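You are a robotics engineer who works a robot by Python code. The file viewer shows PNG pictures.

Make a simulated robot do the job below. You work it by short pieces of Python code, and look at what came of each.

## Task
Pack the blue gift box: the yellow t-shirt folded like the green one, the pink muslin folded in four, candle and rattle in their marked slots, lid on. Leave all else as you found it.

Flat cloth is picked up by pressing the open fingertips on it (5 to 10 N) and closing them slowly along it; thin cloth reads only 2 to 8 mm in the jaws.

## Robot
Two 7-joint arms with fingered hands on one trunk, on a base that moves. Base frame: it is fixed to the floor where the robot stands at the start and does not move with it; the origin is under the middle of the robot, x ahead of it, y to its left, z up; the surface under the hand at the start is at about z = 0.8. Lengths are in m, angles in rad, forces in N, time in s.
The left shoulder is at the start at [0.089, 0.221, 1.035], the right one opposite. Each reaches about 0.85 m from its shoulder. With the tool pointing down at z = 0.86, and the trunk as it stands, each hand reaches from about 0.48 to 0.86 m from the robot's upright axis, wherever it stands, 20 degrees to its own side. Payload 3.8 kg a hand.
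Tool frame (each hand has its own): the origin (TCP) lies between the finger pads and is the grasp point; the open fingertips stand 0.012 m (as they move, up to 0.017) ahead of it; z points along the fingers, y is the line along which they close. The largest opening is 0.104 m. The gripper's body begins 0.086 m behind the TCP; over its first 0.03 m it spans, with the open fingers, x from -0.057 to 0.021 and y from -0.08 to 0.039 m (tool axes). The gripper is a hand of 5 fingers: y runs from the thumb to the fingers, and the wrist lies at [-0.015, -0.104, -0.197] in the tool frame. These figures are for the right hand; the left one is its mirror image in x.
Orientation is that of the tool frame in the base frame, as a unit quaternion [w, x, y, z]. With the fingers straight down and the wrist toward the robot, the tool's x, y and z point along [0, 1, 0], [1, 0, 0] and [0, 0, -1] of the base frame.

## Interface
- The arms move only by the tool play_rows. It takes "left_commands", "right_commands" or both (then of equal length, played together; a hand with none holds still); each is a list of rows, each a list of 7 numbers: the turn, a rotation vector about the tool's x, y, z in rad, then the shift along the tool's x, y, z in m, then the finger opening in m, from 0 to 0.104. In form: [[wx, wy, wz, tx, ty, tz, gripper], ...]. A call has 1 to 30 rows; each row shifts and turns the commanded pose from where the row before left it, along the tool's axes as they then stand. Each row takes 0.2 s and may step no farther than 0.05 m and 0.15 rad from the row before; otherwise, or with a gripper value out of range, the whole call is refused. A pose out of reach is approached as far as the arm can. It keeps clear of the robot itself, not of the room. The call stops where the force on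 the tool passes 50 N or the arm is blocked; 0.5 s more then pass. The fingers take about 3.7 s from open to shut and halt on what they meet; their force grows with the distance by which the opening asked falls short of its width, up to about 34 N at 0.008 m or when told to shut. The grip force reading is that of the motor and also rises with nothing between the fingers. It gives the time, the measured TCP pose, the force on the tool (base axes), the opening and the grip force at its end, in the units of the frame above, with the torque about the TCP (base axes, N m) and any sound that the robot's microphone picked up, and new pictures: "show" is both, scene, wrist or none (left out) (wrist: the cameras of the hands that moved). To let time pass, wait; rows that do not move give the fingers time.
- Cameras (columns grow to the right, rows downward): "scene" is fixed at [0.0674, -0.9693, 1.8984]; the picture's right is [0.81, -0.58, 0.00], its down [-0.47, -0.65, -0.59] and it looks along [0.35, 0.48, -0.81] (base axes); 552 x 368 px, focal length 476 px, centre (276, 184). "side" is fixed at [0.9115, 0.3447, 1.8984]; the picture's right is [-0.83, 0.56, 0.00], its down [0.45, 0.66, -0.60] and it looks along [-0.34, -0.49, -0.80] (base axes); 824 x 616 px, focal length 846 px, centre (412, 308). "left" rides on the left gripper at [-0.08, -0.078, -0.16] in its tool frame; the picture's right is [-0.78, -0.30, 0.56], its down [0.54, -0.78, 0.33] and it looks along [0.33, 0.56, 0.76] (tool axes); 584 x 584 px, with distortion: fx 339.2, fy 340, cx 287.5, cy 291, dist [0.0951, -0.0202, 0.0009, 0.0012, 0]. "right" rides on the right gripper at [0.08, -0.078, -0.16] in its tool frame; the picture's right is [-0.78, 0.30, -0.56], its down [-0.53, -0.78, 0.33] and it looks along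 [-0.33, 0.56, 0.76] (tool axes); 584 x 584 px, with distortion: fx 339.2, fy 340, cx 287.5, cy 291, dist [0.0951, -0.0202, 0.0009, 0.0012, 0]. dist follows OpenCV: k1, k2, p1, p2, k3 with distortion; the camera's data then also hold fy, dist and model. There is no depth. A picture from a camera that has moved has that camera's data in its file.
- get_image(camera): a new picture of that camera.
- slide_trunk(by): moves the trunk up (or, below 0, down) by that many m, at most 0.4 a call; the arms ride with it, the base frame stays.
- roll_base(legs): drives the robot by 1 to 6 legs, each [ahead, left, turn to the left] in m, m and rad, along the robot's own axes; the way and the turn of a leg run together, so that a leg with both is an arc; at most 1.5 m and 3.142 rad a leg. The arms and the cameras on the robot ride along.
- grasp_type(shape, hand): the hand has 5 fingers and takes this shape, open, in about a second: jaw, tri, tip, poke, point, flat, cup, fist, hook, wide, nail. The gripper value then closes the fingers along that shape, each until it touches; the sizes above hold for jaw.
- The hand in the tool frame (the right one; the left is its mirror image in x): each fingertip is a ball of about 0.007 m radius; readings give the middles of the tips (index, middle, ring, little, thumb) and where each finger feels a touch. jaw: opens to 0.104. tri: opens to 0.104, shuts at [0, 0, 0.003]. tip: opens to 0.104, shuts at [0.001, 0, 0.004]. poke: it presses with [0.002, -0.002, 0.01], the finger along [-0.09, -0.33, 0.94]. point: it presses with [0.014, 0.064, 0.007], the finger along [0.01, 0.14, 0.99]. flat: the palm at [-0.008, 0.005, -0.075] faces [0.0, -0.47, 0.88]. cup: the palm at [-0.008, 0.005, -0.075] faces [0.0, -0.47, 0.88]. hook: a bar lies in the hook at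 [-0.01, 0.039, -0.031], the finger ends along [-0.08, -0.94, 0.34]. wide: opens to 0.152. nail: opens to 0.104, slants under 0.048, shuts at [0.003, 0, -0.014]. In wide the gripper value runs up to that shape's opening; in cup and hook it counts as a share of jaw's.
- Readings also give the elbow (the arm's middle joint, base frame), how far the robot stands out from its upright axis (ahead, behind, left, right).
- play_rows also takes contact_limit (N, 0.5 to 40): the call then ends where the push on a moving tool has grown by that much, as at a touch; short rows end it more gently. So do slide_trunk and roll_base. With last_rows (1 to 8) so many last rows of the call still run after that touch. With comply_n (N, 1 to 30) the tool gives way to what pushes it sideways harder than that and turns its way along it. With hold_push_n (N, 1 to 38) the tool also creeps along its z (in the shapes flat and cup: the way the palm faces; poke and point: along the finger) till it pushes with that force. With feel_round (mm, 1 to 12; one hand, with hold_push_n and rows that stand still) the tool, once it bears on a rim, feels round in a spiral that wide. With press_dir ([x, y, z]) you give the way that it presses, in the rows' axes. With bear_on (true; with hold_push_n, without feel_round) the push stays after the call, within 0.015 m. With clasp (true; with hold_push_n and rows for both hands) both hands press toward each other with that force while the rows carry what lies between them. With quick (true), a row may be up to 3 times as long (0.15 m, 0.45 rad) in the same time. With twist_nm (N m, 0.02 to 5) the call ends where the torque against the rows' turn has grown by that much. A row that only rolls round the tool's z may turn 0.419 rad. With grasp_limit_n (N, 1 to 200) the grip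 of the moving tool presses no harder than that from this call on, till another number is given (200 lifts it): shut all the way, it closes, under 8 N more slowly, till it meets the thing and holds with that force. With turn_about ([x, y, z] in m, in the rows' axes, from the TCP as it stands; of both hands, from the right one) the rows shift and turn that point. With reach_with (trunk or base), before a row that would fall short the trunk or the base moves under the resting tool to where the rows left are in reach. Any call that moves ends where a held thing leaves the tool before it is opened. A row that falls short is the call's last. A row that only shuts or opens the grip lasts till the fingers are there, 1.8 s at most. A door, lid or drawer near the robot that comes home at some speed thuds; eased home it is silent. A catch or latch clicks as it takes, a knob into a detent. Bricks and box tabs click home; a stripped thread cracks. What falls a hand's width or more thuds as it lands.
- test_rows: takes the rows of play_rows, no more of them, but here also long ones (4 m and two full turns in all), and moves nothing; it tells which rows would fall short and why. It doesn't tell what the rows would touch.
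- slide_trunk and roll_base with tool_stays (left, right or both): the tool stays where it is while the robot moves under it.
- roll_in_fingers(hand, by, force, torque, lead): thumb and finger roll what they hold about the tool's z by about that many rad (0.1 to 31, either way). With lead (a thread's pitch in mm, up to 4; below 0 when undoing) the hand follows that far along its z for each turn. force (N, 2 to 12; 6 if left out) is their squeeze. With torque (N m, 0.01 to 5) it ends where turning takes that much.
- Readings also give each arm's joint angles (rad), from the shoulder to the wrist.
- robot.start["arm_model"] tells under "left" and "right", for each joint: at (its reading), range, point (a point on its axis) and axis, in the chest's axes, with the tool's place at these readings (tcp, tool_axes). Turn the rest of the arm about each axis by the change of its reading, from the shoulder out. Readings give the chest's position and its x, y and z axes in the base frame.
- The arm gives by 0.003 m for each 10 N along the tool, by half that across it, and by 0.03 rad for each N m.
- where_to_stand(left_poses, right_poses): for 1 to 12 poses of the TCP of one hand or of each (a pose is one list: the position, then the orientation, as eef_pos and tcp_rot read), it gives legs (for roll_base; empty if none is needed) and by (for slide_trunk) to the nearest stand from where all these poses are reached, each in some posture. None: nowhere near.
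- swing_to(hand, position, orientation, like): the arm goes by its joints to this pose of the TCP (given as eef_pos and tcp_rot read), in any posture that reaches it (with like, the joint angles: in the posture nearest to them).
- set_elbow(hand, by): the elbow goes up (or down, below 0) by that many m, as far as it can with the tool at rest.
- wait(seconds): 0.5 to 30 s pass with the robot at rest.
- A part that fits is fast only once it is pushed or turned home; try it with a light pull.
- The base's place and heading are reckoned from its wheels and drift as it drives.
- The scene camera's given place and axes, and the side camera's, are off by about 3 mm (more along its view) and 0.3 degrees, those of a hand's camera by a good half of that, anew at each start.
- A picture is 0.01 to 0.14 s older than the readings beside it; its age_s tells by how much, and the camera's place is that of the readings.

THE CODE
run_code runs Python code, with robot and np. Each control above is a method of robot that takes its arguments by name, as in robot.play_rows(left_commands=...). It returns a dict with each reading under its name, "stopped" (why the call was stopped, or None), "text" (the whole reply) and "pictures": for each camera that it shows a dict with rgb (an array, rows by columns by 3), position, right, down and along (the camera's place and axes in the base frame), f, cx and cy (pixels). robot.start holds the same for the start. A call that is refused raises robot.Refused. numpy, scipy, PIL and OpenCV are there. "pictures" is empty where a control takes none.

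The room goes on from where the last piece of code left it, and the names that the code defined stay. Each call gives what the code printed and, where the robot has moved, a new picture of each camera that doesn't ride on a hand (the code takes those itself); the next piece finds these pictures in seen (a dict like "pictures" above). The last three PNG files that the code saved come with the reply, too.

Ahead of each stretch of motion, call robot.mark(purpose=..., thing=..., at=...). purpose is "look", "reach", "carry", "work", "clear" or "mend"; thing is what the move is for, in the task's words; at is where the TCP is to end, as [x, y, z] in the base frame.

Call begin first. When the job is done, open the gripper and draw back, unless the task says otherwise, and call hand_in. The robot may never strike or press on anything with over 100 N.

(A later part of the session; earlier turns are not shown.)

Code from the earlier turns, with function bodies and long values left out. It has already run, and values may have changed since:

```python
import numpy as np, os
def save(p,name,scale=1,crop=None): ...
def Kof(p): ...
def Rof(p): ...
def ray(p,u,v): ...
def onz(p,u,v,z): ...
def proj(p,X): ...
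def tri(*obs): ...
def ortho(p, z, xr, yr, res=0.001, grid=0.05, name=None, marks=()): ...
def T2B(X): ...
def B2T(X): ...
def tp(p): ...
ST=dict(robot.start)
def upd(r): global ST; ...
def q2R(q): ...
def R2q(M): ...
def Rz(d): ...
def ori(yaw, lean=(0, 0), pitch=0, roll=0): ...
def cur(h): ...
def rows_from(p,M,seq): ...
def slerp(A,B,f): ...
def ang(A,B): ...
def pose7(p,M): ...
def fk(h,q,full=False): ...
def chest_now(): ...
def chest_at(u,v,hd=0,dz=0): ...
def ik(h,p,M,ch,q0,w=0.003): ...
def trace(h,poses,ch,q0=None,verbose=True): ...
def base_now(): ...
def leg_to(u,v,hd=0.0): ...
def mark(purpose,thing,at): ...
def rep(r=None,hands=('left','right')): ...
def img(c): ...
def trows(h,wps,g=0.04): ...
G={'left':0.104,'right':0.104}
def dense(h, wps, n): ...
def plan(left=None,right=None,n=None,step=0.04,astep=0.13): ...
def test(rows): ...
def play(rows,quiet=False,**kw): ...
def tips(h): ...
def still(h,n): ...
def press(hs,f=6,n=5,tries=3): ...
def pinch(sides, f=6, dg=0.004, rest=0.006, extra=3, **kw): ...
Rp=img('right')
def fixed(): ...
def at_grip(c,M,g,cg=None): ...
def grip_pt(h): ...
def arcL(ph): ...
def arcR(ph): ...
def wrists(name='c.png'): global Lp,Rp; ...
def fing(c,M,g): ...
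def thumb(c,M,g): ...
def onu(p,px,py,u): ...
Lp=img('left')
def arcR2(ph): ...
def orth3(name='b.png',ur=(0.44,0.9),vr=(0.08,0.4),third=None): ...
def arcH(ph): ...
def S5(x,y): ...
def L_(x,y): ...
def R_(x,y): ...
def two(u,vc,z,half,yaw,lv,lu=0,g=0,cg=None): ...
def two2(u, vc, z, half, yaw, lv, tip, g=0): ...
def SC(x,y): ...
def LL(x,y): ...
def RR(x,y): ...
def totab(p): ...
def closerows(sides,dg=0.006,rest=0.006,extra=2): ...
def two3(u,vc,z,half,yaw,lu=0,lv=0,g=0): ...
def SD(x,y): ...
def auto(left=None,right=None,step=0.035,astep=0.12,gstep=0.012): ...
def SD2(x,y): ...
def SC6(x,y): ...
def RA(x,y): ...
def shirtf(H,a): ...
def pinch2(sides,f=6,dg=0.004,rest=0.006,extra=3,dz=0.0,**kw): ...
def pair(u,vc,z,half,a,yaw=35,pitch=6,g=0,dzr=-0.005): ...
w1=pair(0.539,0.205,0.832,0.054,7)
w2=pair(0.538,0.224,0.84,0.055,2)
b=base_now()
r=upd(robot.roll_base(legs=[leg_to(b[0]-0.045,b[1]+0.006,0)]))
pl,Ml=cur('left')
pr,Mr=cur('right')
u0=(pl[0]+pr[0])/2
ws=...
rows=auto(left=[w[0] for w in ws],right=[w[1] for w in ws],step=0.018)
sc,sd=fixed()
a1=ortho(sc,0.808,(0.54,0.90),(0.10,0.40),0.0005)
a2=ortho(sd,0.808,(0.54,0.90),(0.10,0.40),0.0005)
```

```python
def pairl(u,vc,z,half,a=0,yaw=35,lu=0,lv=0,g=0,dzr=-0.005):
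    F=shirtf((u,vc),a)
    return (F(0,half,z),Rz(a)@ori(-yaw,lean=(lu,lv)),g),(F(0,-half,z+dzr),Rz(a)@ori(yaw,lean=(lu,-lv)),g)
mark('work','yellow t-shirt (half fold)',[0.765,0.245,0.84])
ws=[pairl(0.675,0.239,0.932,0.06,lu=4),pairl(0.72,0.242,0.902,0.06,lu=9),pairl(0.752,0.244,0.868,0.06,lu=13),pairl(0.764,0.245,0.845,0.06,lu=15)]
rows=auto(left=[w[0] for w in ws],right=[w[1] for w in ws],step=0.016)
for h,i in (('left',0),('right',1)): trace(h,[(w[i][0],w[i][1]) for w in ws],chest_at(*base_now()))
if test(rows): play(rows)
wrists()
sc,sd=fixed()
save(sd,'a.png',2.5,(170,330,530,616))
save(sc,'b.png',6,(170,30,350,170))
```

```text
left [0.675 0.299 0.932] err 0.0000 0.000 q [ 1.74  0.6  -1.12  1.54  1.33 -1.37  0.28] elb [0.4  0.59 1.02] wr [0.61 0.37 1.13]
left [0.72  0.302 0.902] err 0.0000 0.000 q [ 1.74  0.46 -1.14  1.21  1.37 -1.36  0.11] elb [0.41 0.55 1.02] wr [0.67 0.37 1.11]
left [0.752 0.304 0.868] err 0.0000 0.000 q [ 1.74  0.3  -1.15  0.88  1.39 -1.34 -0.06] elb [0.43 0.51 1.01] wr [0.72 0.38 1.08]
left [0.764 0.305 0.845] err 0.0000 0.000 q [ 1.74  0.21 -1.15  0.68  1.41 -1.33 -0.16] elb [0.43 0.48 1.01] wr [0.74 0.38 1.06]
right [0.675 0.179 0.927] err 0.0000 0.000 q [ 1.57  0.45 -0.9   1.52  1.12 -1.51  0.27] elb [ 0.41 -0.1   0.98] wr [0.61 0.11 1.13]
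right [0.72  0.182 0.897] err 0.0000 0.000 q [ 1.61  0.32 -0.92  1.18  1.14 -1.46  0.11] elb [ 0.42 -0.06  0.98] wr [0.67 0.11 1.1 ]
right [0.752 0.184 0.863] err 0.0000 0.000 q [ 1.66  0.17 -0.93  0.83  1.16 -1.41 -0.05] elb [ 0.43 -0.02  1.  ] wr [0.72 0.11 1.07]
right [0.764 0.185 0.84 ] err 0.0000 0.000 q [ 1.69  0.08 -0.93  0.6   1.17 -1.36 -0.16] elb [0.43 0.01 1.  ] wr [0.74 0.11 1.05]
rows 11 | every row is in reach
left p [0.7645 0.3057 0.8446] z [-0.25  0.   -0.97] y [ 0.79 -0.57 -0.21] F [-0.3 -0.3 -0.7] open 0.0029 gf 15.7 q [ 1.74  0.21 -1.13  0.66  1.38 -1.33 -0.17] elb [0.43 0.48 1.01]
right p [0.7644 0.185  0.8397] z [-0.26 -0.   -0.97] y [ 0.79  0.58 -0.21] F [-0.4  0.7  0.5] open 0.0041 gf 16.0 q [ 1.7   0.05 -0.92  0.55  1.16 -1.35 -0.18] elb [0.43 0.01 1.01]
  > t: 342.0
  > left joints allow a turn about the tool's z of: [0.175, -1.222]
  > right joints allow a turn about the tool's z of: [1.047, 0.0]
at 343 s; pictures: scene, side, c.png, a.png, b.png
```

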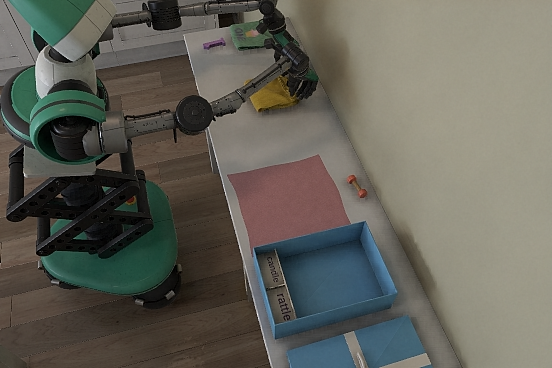

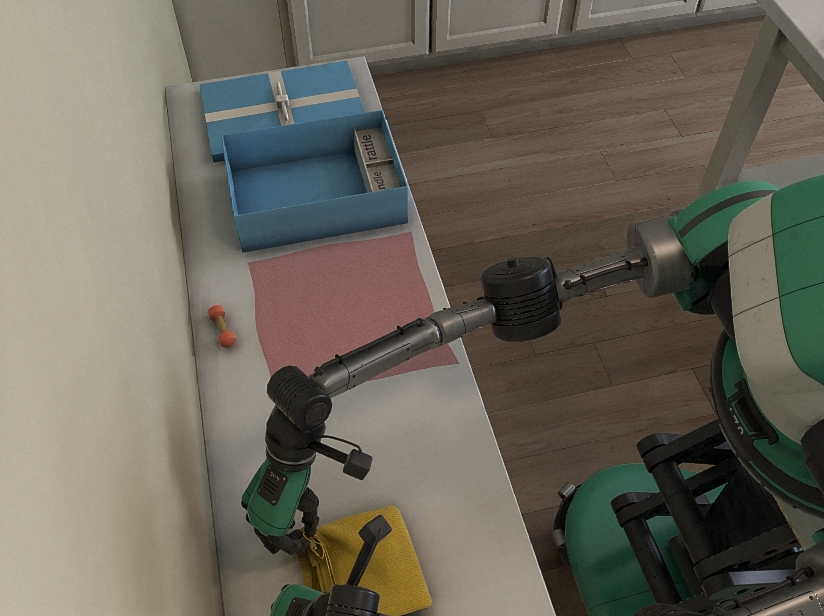

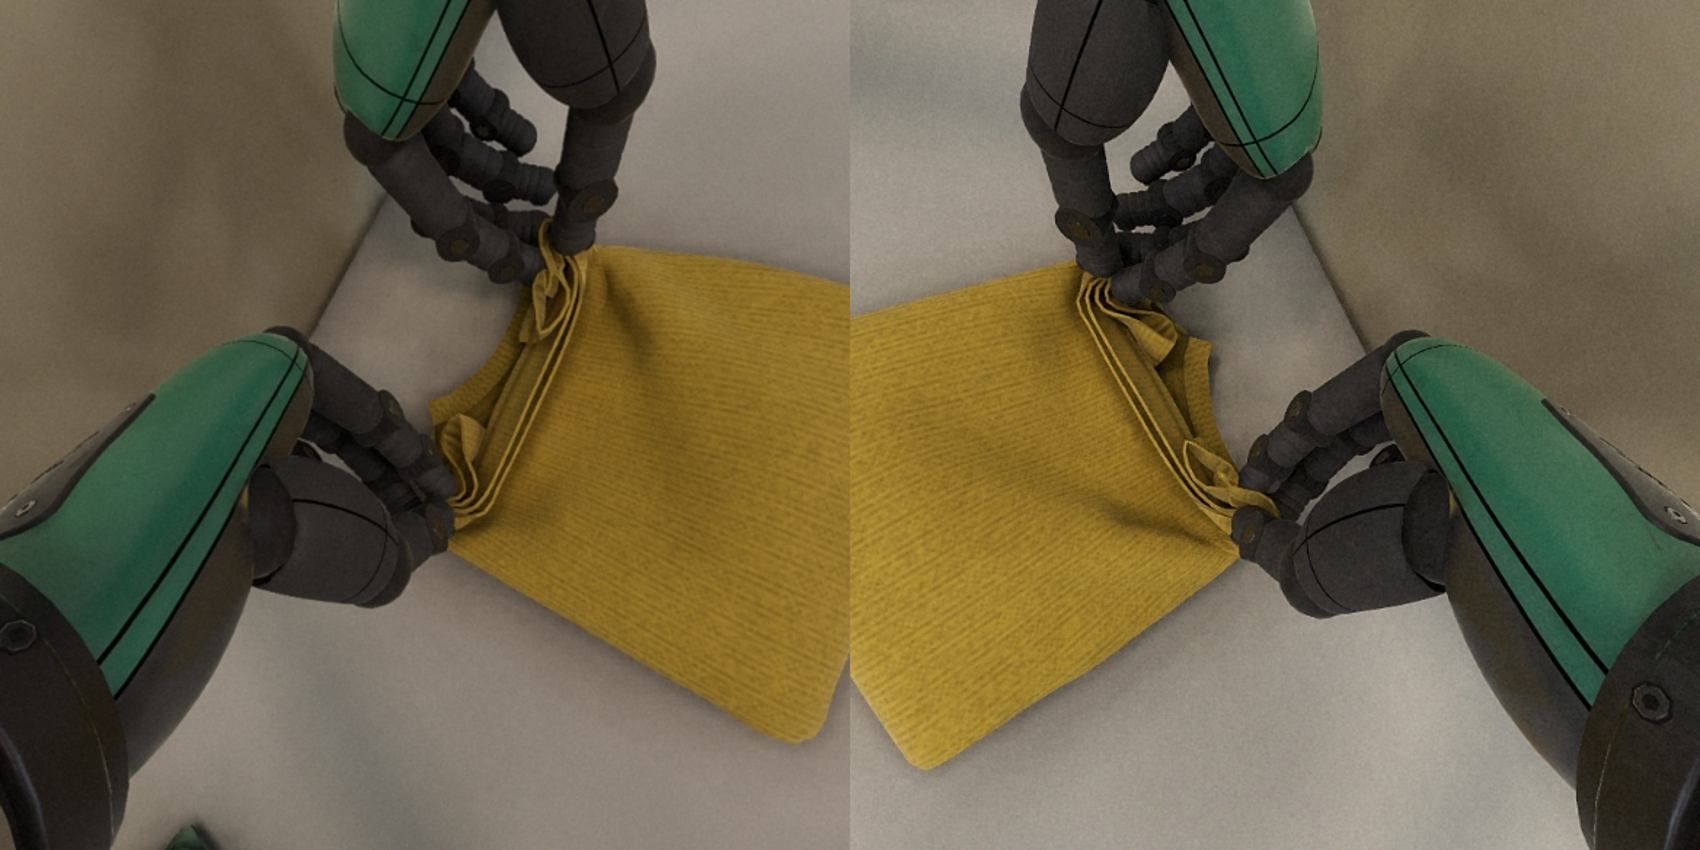

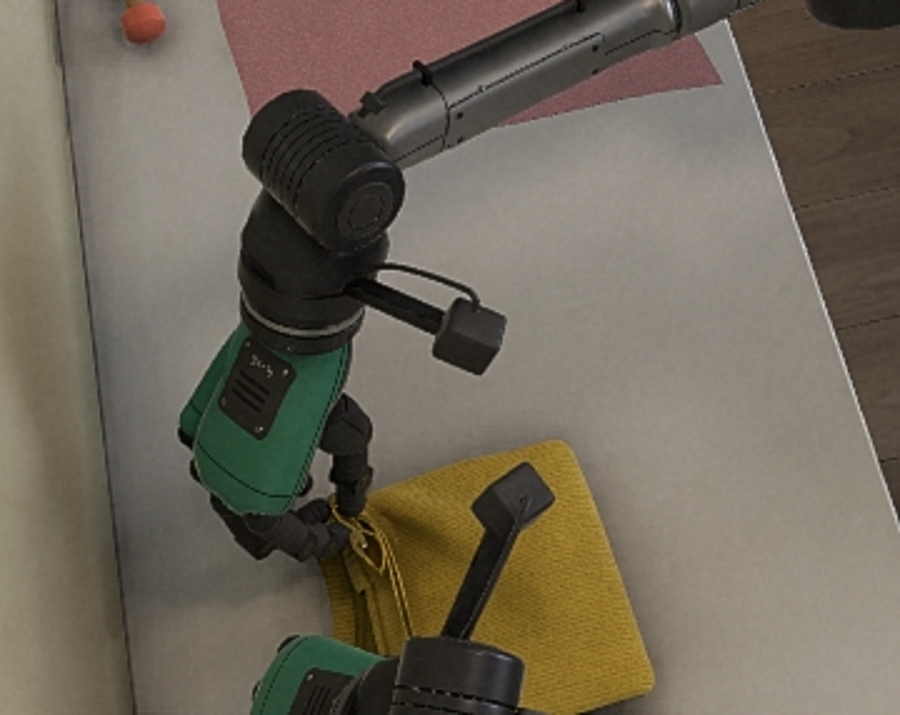

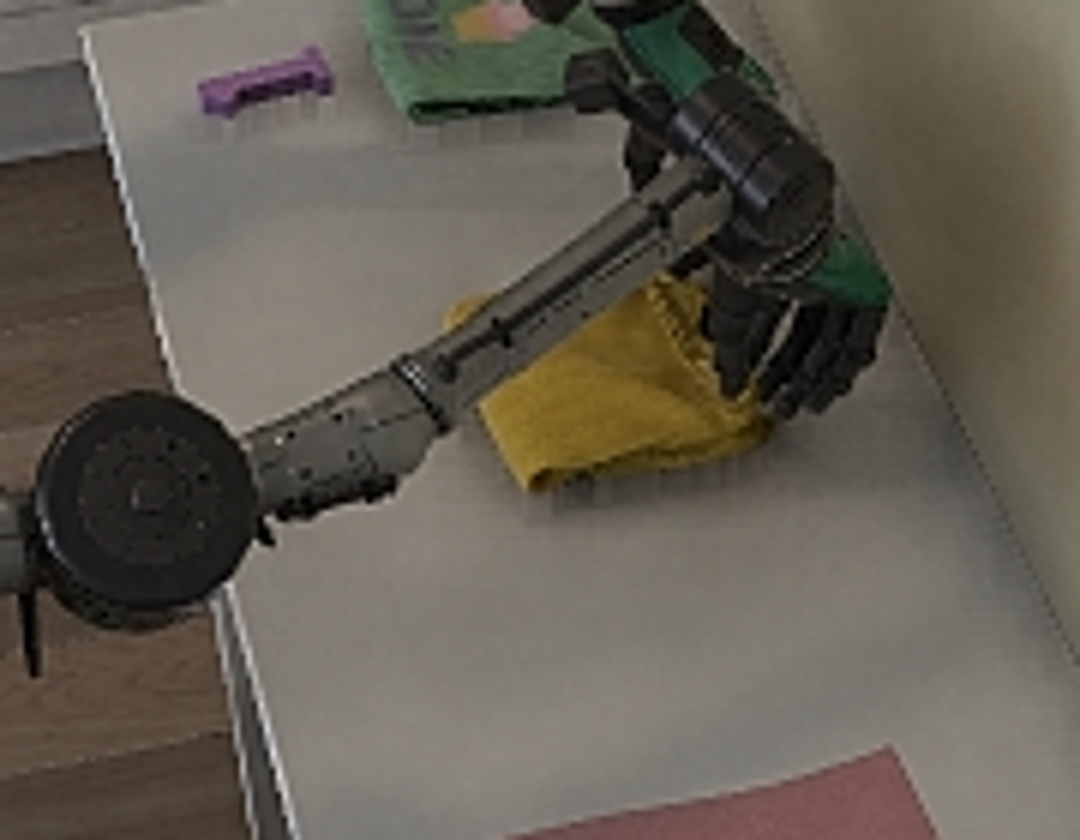

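```python
print('foldL',onz(*LL(805,742),0.812).round(4),onz(*SD(652,692),0.812).round(4))
print('foldR',onz(*RR(925,769),0.808).round(4),onz(*SD(562,440),0.812).round(4))
print('tipL',tri(LL(428,404),RR(1211,343)))
print('hem mid',tri(LL(535,420),RR(1140,400)))
print('collar mid',onz(*LL(497,355),0.806).round(4),onz(*RR(1212,400),0.803).round(4))
a1=ortho(Lp,0.808,(0.58,0.86),(0.14,0.36),0.0004,grid=0.02)
a2=ortho(Rp,0.803,(0.58,0.86),(0.14,0.36),0.0004,grid=0.02)
a3=ortho(sd,0.808,(0.58,0.86),(0.14,0.36),0.0004,grid=0.02)
save(np.hstack([a1,a2,a3]),'a.png')
```

```text
foldL [0.6338 0.3093 0.812 ] [0.6318 0.3154 0.812 ]
foldR [0.6396 0.1677 0.808 ] [0.6445 0.1722 0.812 ]
tipL (array([0.7989, 0.2635, 0.8091]), [0.0046, 0.0046])
hem mid (array([0.752 , 0.2501, 0.8108]), [0.001, 0.001])
collar mid [0.785 0.228 0.806] [0.7833 0.2386 0.803 ]
at 343 s; pictures: a.png
```

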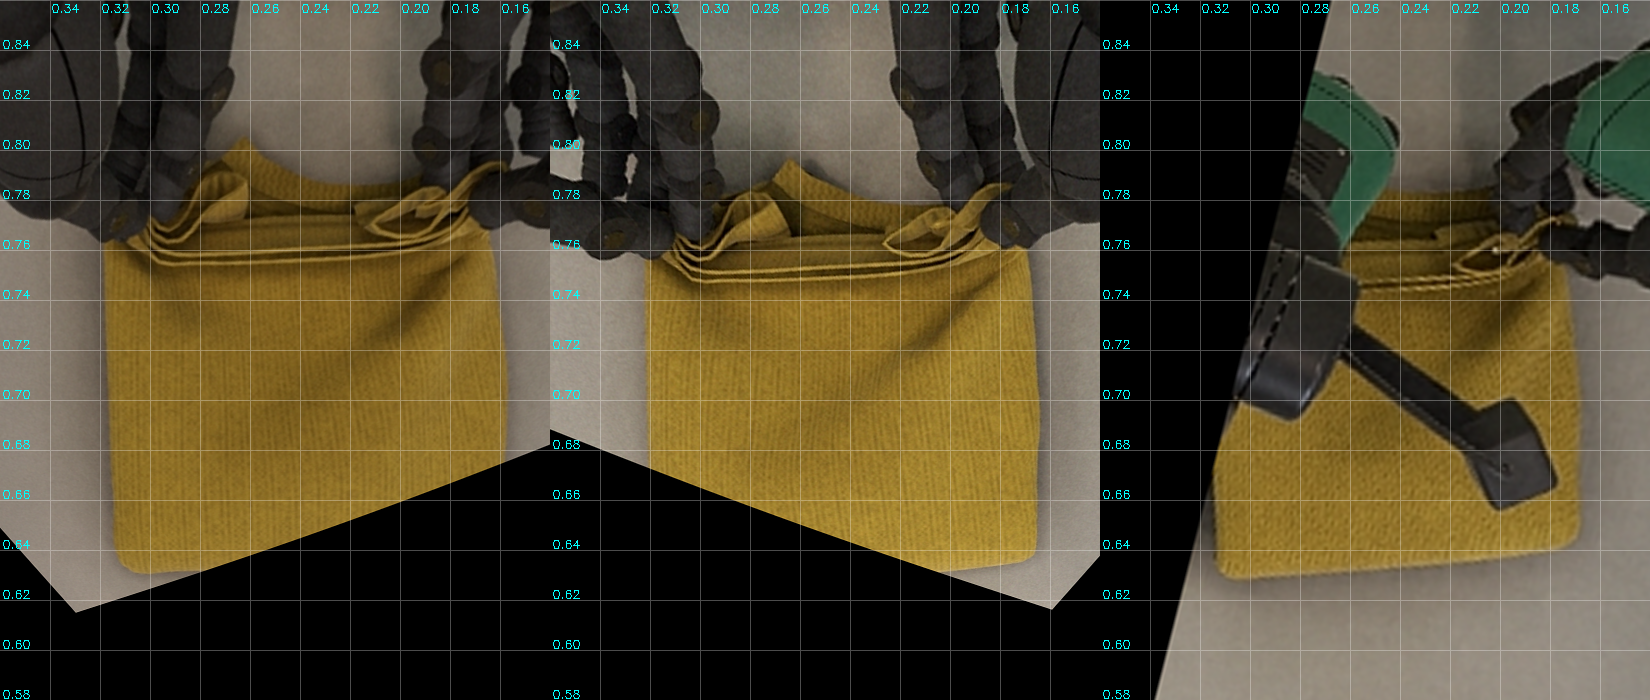

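```python
pl,Ml=cur('left'); pr,Mr=cur('right')
tl=pl+Ml@[0,-0.008,0.003]; tr=pr+Mr@[0,-0.008,0.003]
mark('clear','yellow t-shirt',[0.775,0.245,0.865])
rows=auto(left=[thumb(tl+[0.001,0.001,0.008],Ml,0.0),thumb(tl+[0.004,0.002,0.008],Ml,0.036),thumb(tl+[0.002,0.004,0.022],Ml,0.040)],
          right=[thumb(tr+[0.001,-0.001,0.008],Mr,0.0),thumb(tr+[0.004,-0.002,0.008],Mr,0.036),thumb(tr+[0.002,-0.004,0.022],Mr,0.040)],step=0.012,gstep=0.007)
if test(rows): play(rows)
wrists()
sc,sd=fixed()
save(sd,'a.png',2.5,(170,330,530,616))
save(sc,'b.png',6,(170,30,350,170))
```

```text
rows 8 | left hand would fall short: row 7 (row 7: the arm is stretched; short by 0.004 m and 0.0 rad; the last pose is in reach with the trunk moved by -0.05 m; with reach_with the robot looks for a place from which the rows are in reach) / right hand would fall short: row 5, 6 (row 5: the arm is stretched; short by 0.005 m and 0.0 rad; the last pose is in reach with the trunk moved by -0.05 m; with reach_with the robot looks for a place from which the rows are in reach)
at 345 s; pictures: scene, side, c.png, a.png, b.png
```

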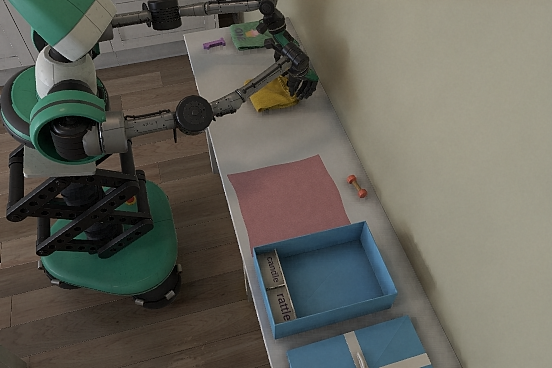

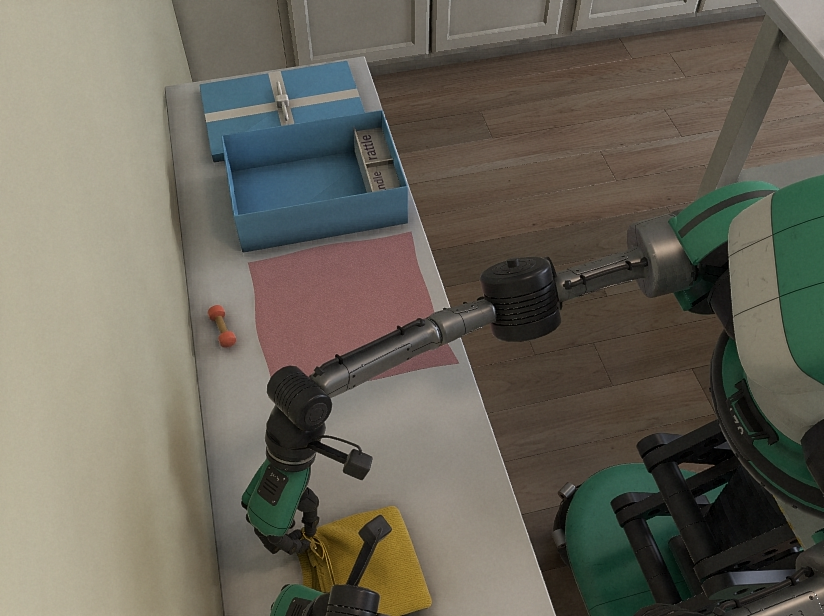

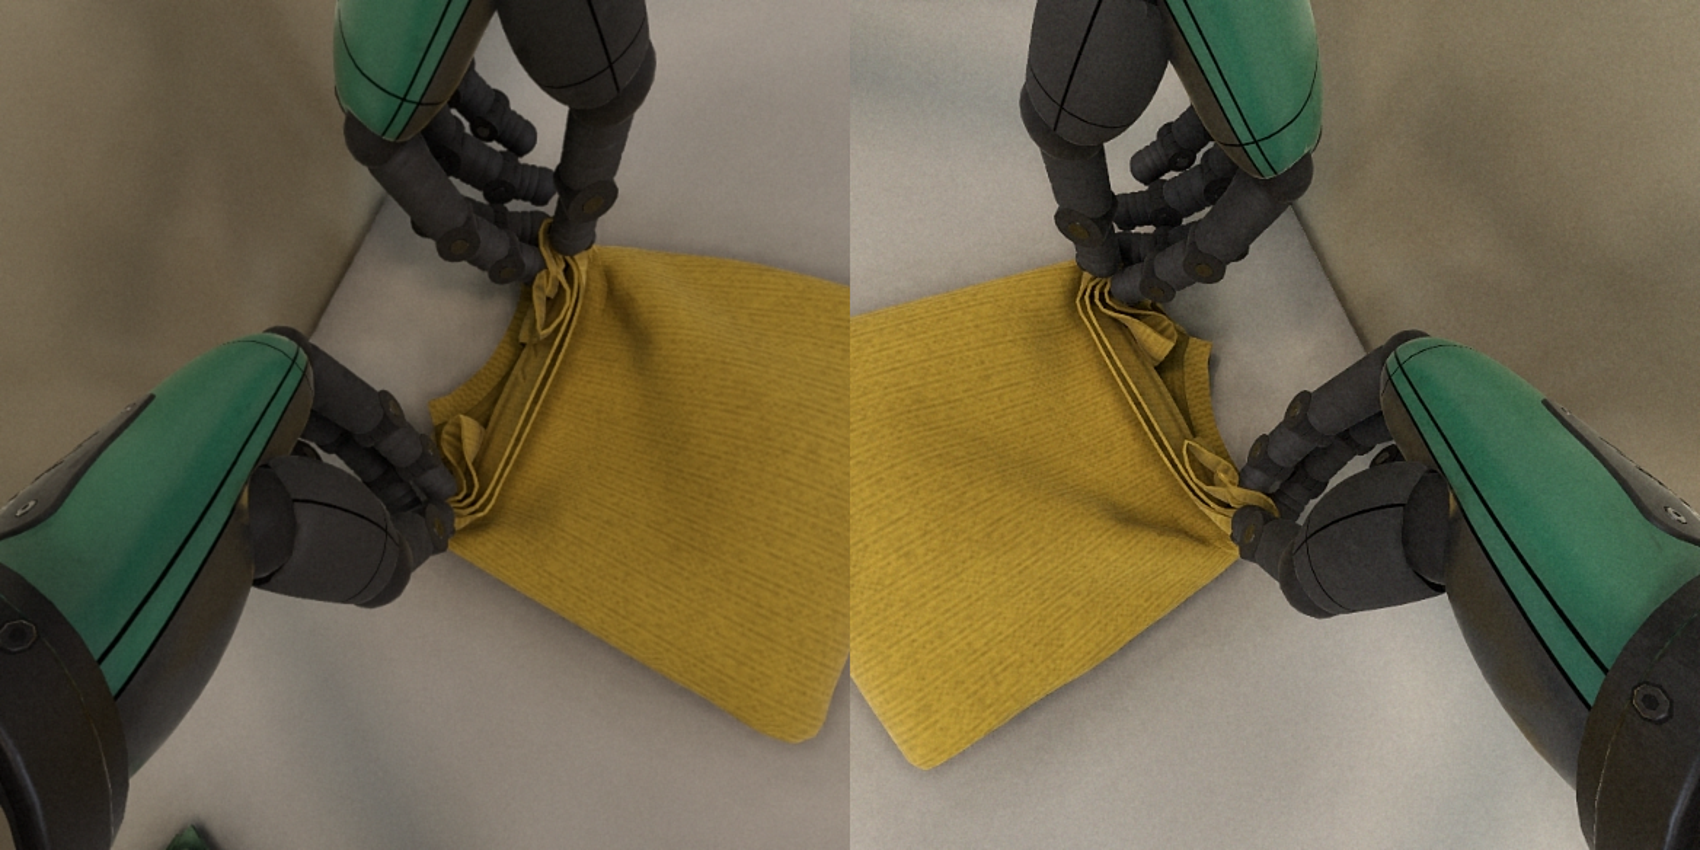

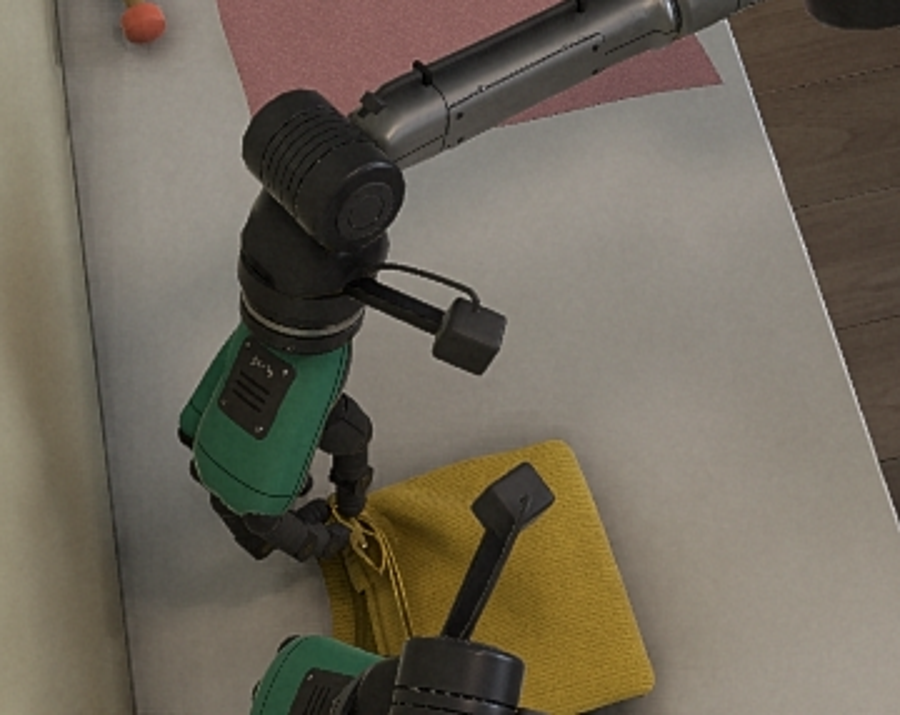

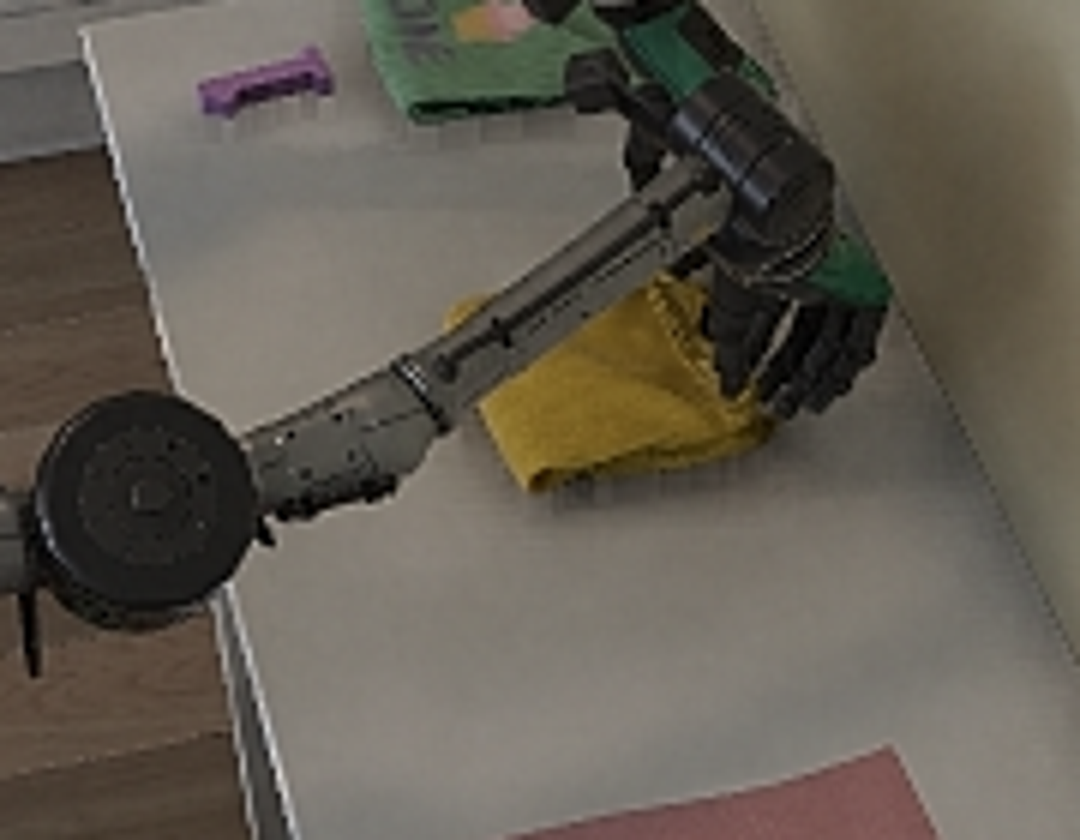

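```python
b=base_now(); r=upd(robot.roll_base(legs=[leg_to(0.11,0.24,0)],tool_stays='both')); rep(r,['left','right']); print(base_now(), r['stopped'])
pl,Ml=cur('left'); pr,Mr=cur('right')
tl=pl+Ml@[0,-0.008,0.003]; tr=pr+Mr@[0,-0.008,0.003]
rows=auto(left=[thumb(tl+[0.001,0.001,0.008],Ml,0.0),thumb(tl+[0.004,0.002,0.008],Ml,0.036),thumb(tl+[0.002,0.004,0.022],Ml,0.040)],
          right=[thumb(tr+[0.001,-0.001,0.008],Mr,0.0),thumb(tr+[0.004,-0.002,0.008],Mr,0.036),thumb(tr+[0.002,-0.004,0.022],Mr,0.040)],step=0.012,gstep=0.007)
if abs(pl[0]-0.7645)<0.008 and test(rows): play(rows)
wrists()
sc,sd=fixed()
save(sd,'a.png',2.5,(170,330,530,616))
save(sc,'b.png',6,(170,30,350,170))
```

```text
left p [0.7636 0.3061 0.8448] z [-0.26  0.01 -0.97] y [ 0.79 -0.57 -0.22] F [-0.5 -0.5 -0.5] open 0.0029 gf 15.9 q [ 1.66  0.42 -1.18  1.17  1.38 -1.35  0.11] elb [0.47 0.56 0.99]
right p [0.7632 0.1846 0.8399] z [-0.26  0.   -0.97] y [ 0.79  0.57 -0.21] F [-0.1  0.7  0.6] open 0.0041 gf 16.0 q [ 1.53  0.34 -0.95  1.17  1.18 -1.45  0.1 ] elb [ 0.47 -0.06  0.96]
(np.float64(0.1054000150532988), np.float64(0.23982868224373077), np.float64(-0.0001888203491396956)) None
rows 8 | every row is in reach
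left p [0.781  0.2982 0.8627] z [-0.26  0.01 -0.97] y [ 0.79 -0.57 -0.22] F [-0.2 -0.1 -1. ] open 0.0371 gf 0.0 q [ 1.71  0.34 -1.16  1.03  1.38 -1.37  0.06] elb [0.48 0.53 1.01]
right p [0.7808 0.1915 0.858 ] z [-0.26  0.   -0.97] y [ 0.79  0.57 -0.21] F [0.1 0.4 0.4] open 0.0389 gf 0.1 q [ 1.6   0.27 -0.94  1.02  1.18 -1.46  0.05] elb [ 0.48 -0.04  0.98]
  > t: 349.1
  > left joints allow a turn about the tool's z of: [0.524, -1.571]
  > right joints allow a turn about the tool's z of: [1.571, -0.524]
at 349 s; pictures: scene, side, c.png, a.png, b.png
```

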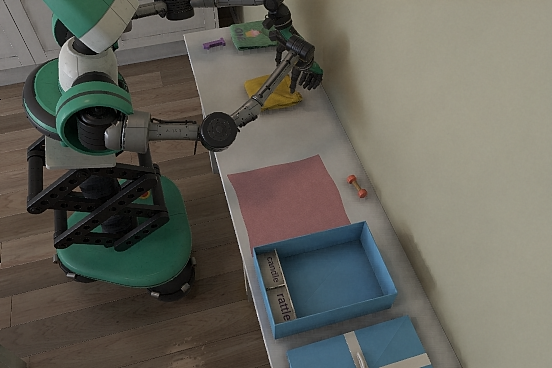

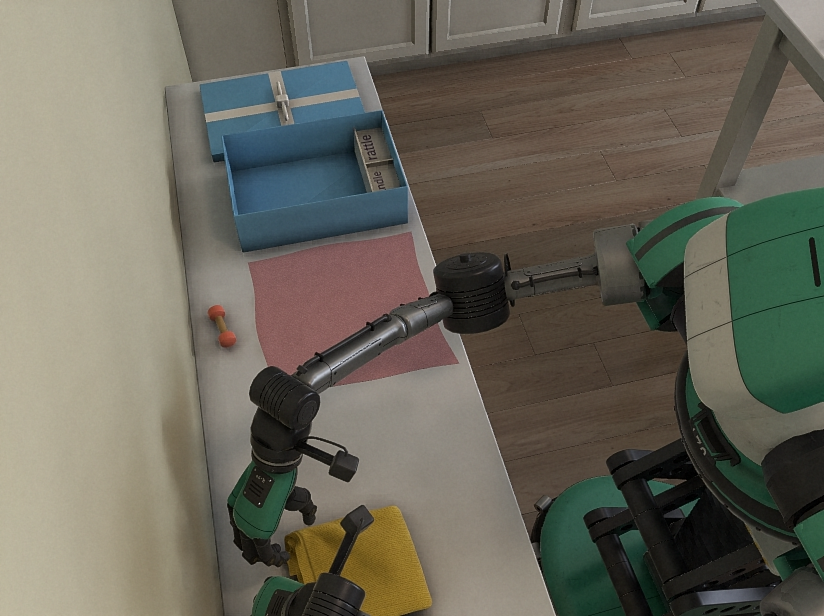

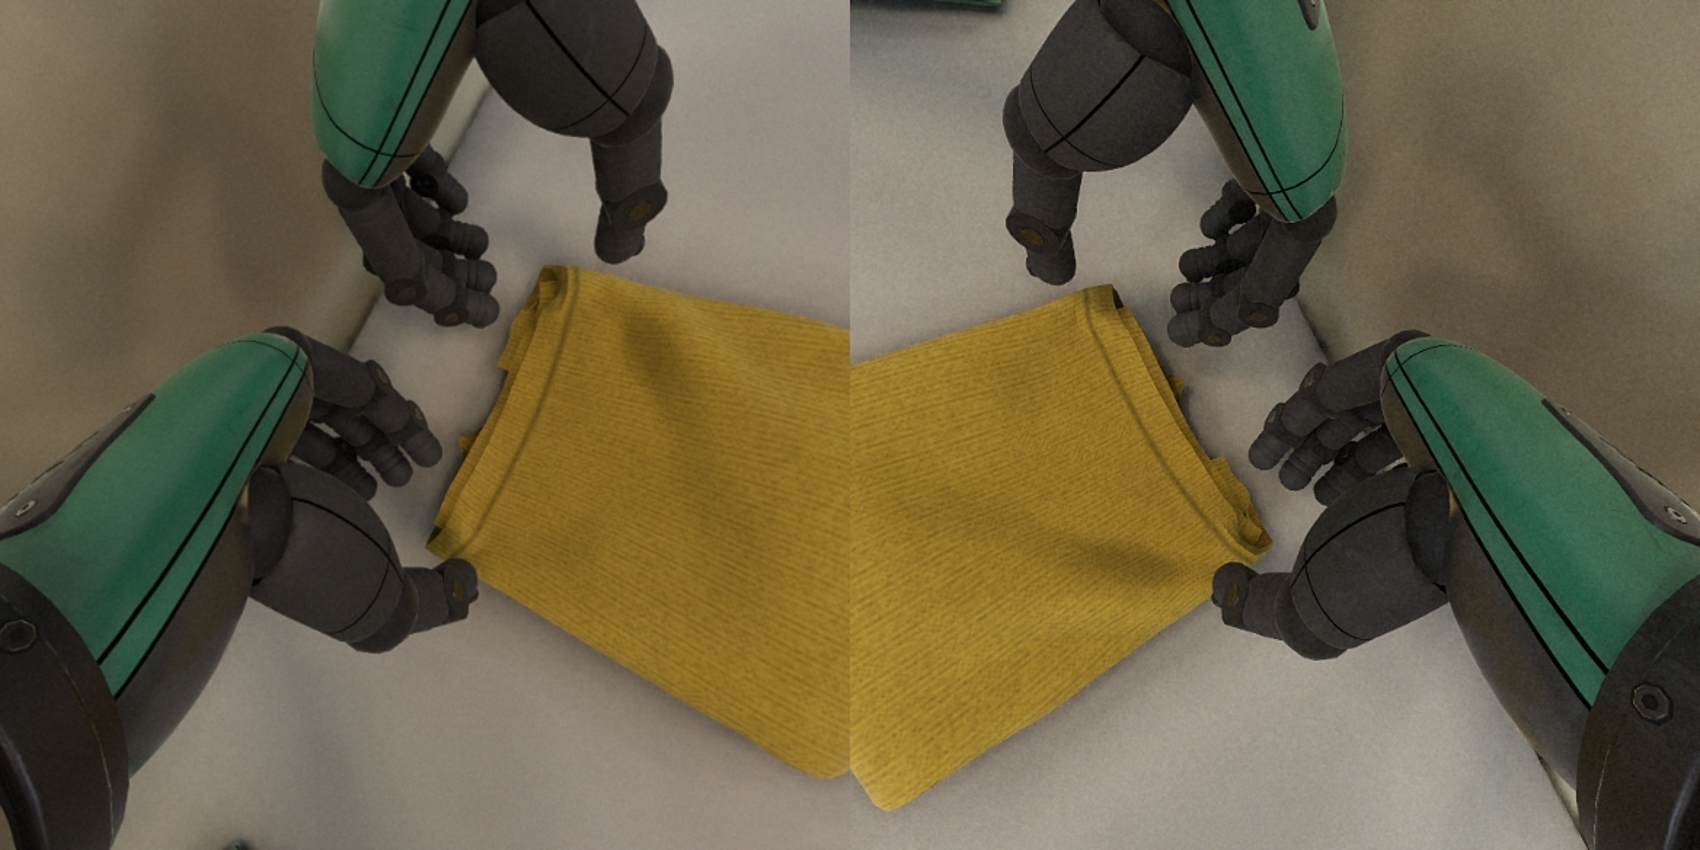

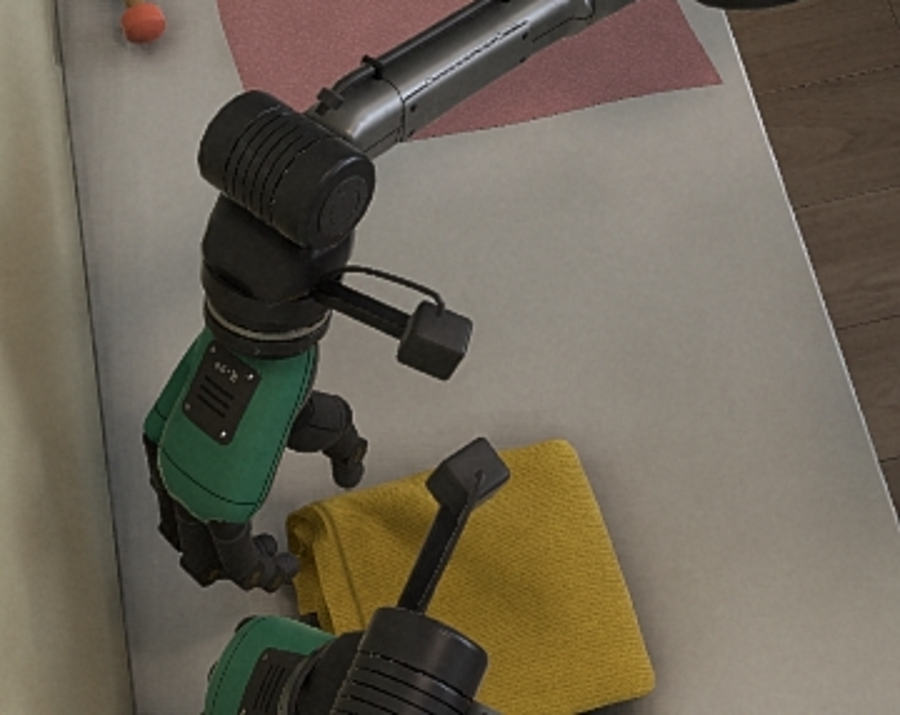

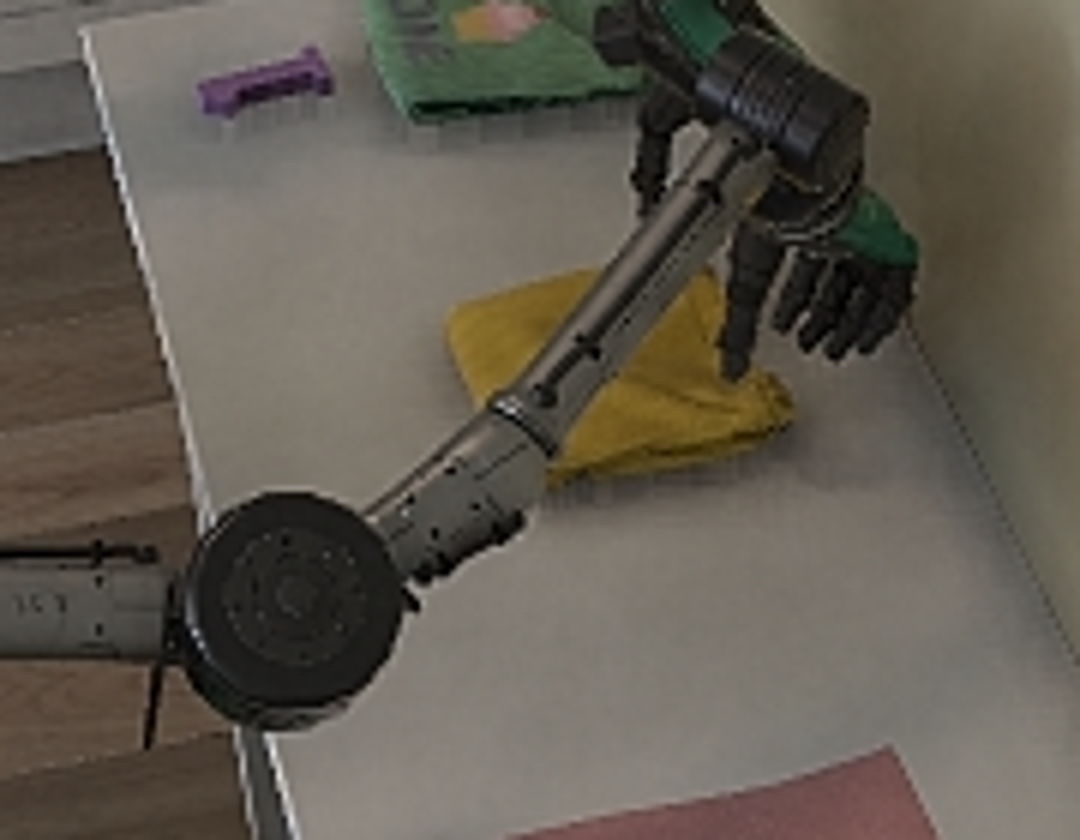

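```python
print('hemL',tri(LL(427,546),RR(1112,286)))
print('hemR',tri(LL(543,266),RR(1271,548)))
print('tipL',tri(LL(459,440),RR(1183,381)))
print('lipR',tri(LL(497,364),RR(1224,458)))
mk=[tips('left')[i] for i in (0,1,2,4)]+[tips('right')[i] for i in (0,1,2,4)]
a1=ortho(Lp,0.818,(0.60,0.86),(0.14,0.36),0.0004,grid=0.02,marks=mk)
a2=ortho(Rp,0.813,(0.60,0.86),(0.14,0.36),0.0004,grid=0.02,marks=mk)
a3=ortho(sd,0.815,(0.60,0.86),(0.14,0.36),0.0004,grid=0.02)
save(np.hstack([a1,a2,a3]),'a.png')
save(sc,'b.png',12,(240,60,330,125))
```

```text
hemL (array([0.7887, 0.3169, 0.8134]), [0.0032, 0.0032])
hemR (array([0.7956, 0.1731, 0.8247]), [0.0048, 0.0048])
tipL (array([0.8017, 0.2639, 0.8036]), [0.0038, 0.0038])
lipR (array([0.8023, 0.2196, 0.803 ]), [0.004, 0.004])
at 349 s; pictures: a.png, b.png
```

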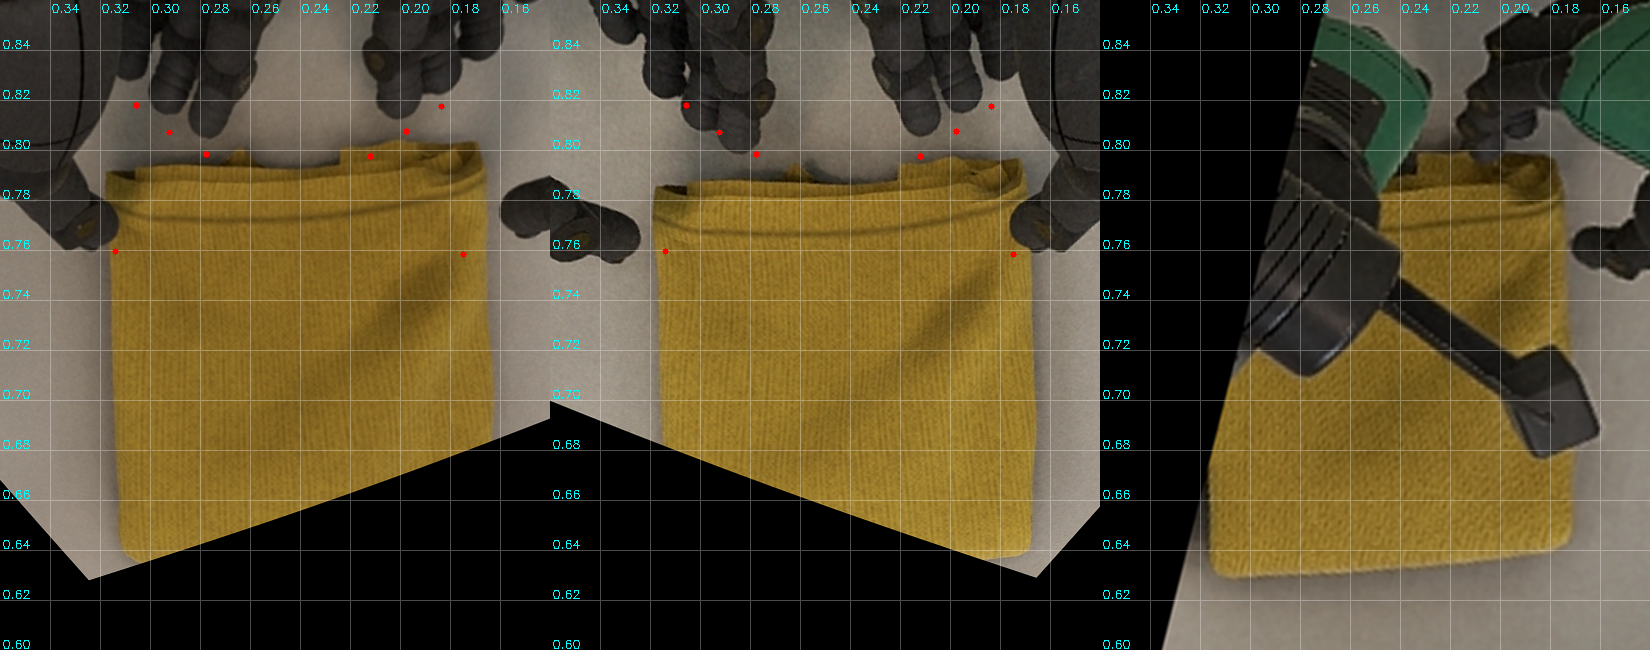

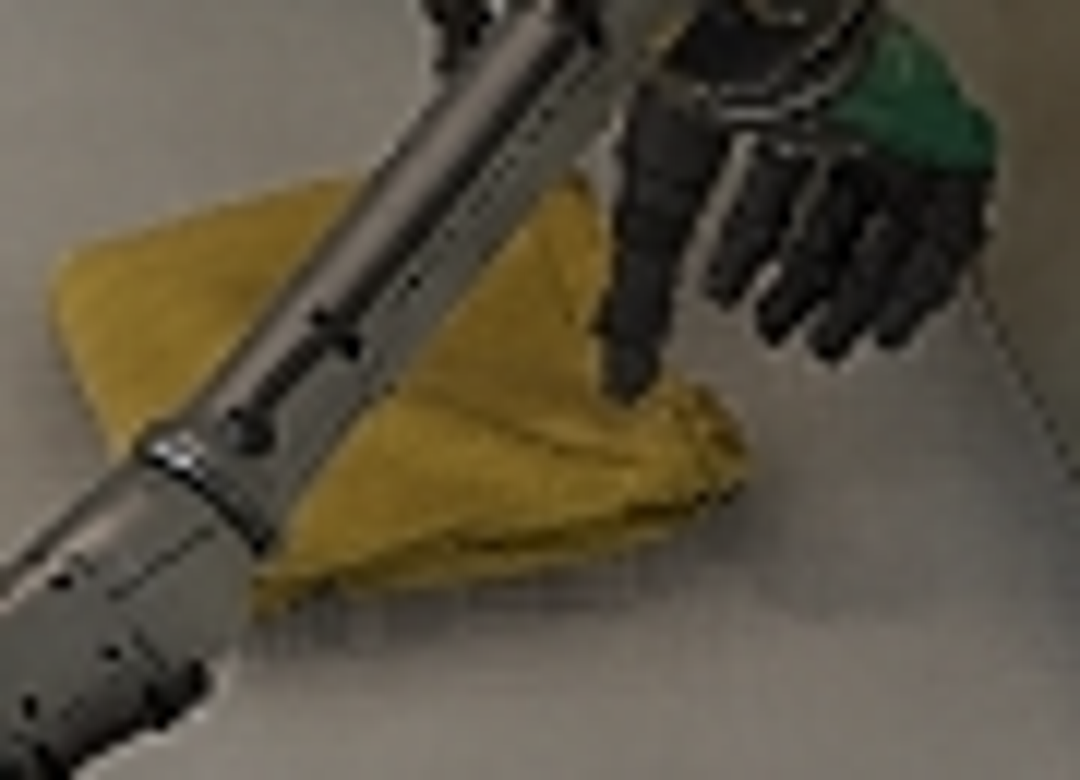

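```python
g=0.052
ML=ori(-12,lean=(8,16)); MR=ori(12,lean=(8,-16))
def tipsT(h,g):
    s=1 if h=='right' else -1
    T=np.array([[0.006,0.007+g/2,0.004],[-0.011,0.007+g/2,0.005],[-0.0275,0.008+g/2,0.0],[-0.0425,0.009+g/2,-0.015],[0,-0.008-g/2,0.003]]); T[:,0]*=s; return T
wl=thumb([0.750,0.296,0.852],ML,g); wr=thumb([0.752,0.196,0.850],MR,g)
for h,w in (('left',wl),('right',wr)):
    print(h,w[0].round(4)); print((w[0]+tipsT(h,g)@w[1].T).round(4))
    s=1 if h=='right' else -1
    print('cam',(w[0]+w[1]@[0.08*s,-0.078,-0.16]).round(3))
for h in ('left','right'):
    p,M=cur(h); print(((tips(h)-p)@M).round(4))
rows=auto(left=[wl],right=[wr],step=0.015); test(rows)
```

```text
left [0.7835 0.2894 0.8522]
[[0.8139 0.2754 0.8477]
 [0.817  0.2911 0.8417]
 [0.8217 0.3077 0.8414]
 [0.8275 0.3256 0.8512]
 [0.75   0.296  0.852 ]]
cam [0.715 0.276 1.034]
right [0.7855 0.2026 0.8502]
[[0.8159 0.2166 0.8457]
 [0.819  0.2009 0.8397]
 [0.8237 0.1843 0.8394]
 [0.8295 0.1664 0.8492]
 [0.752  0.196  0.85  ]]
cam [0.717 0.216 1.032]
[[-0.0059  0.0276  0.004 ]
 [ 0.0113  0.0265  0.0045]
 [ 0.028   0.0273  0.0001]
 [ 0.0422  0.0301 -0.0115]
 [ 0.0007 -0.0267  0.003 ]]
[[ 0.0062  0.027   0.0041]
 [-0.0116  0.0272  0.004 ]
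 [-0.0282  0.0268  0.0002]
 [-0.0419  0.0289 -0.0117]
 [-0.0009 -0.0282  0.0028]]
rows 4 | every row is in reach
at 349 s; pictures: scene, side
```

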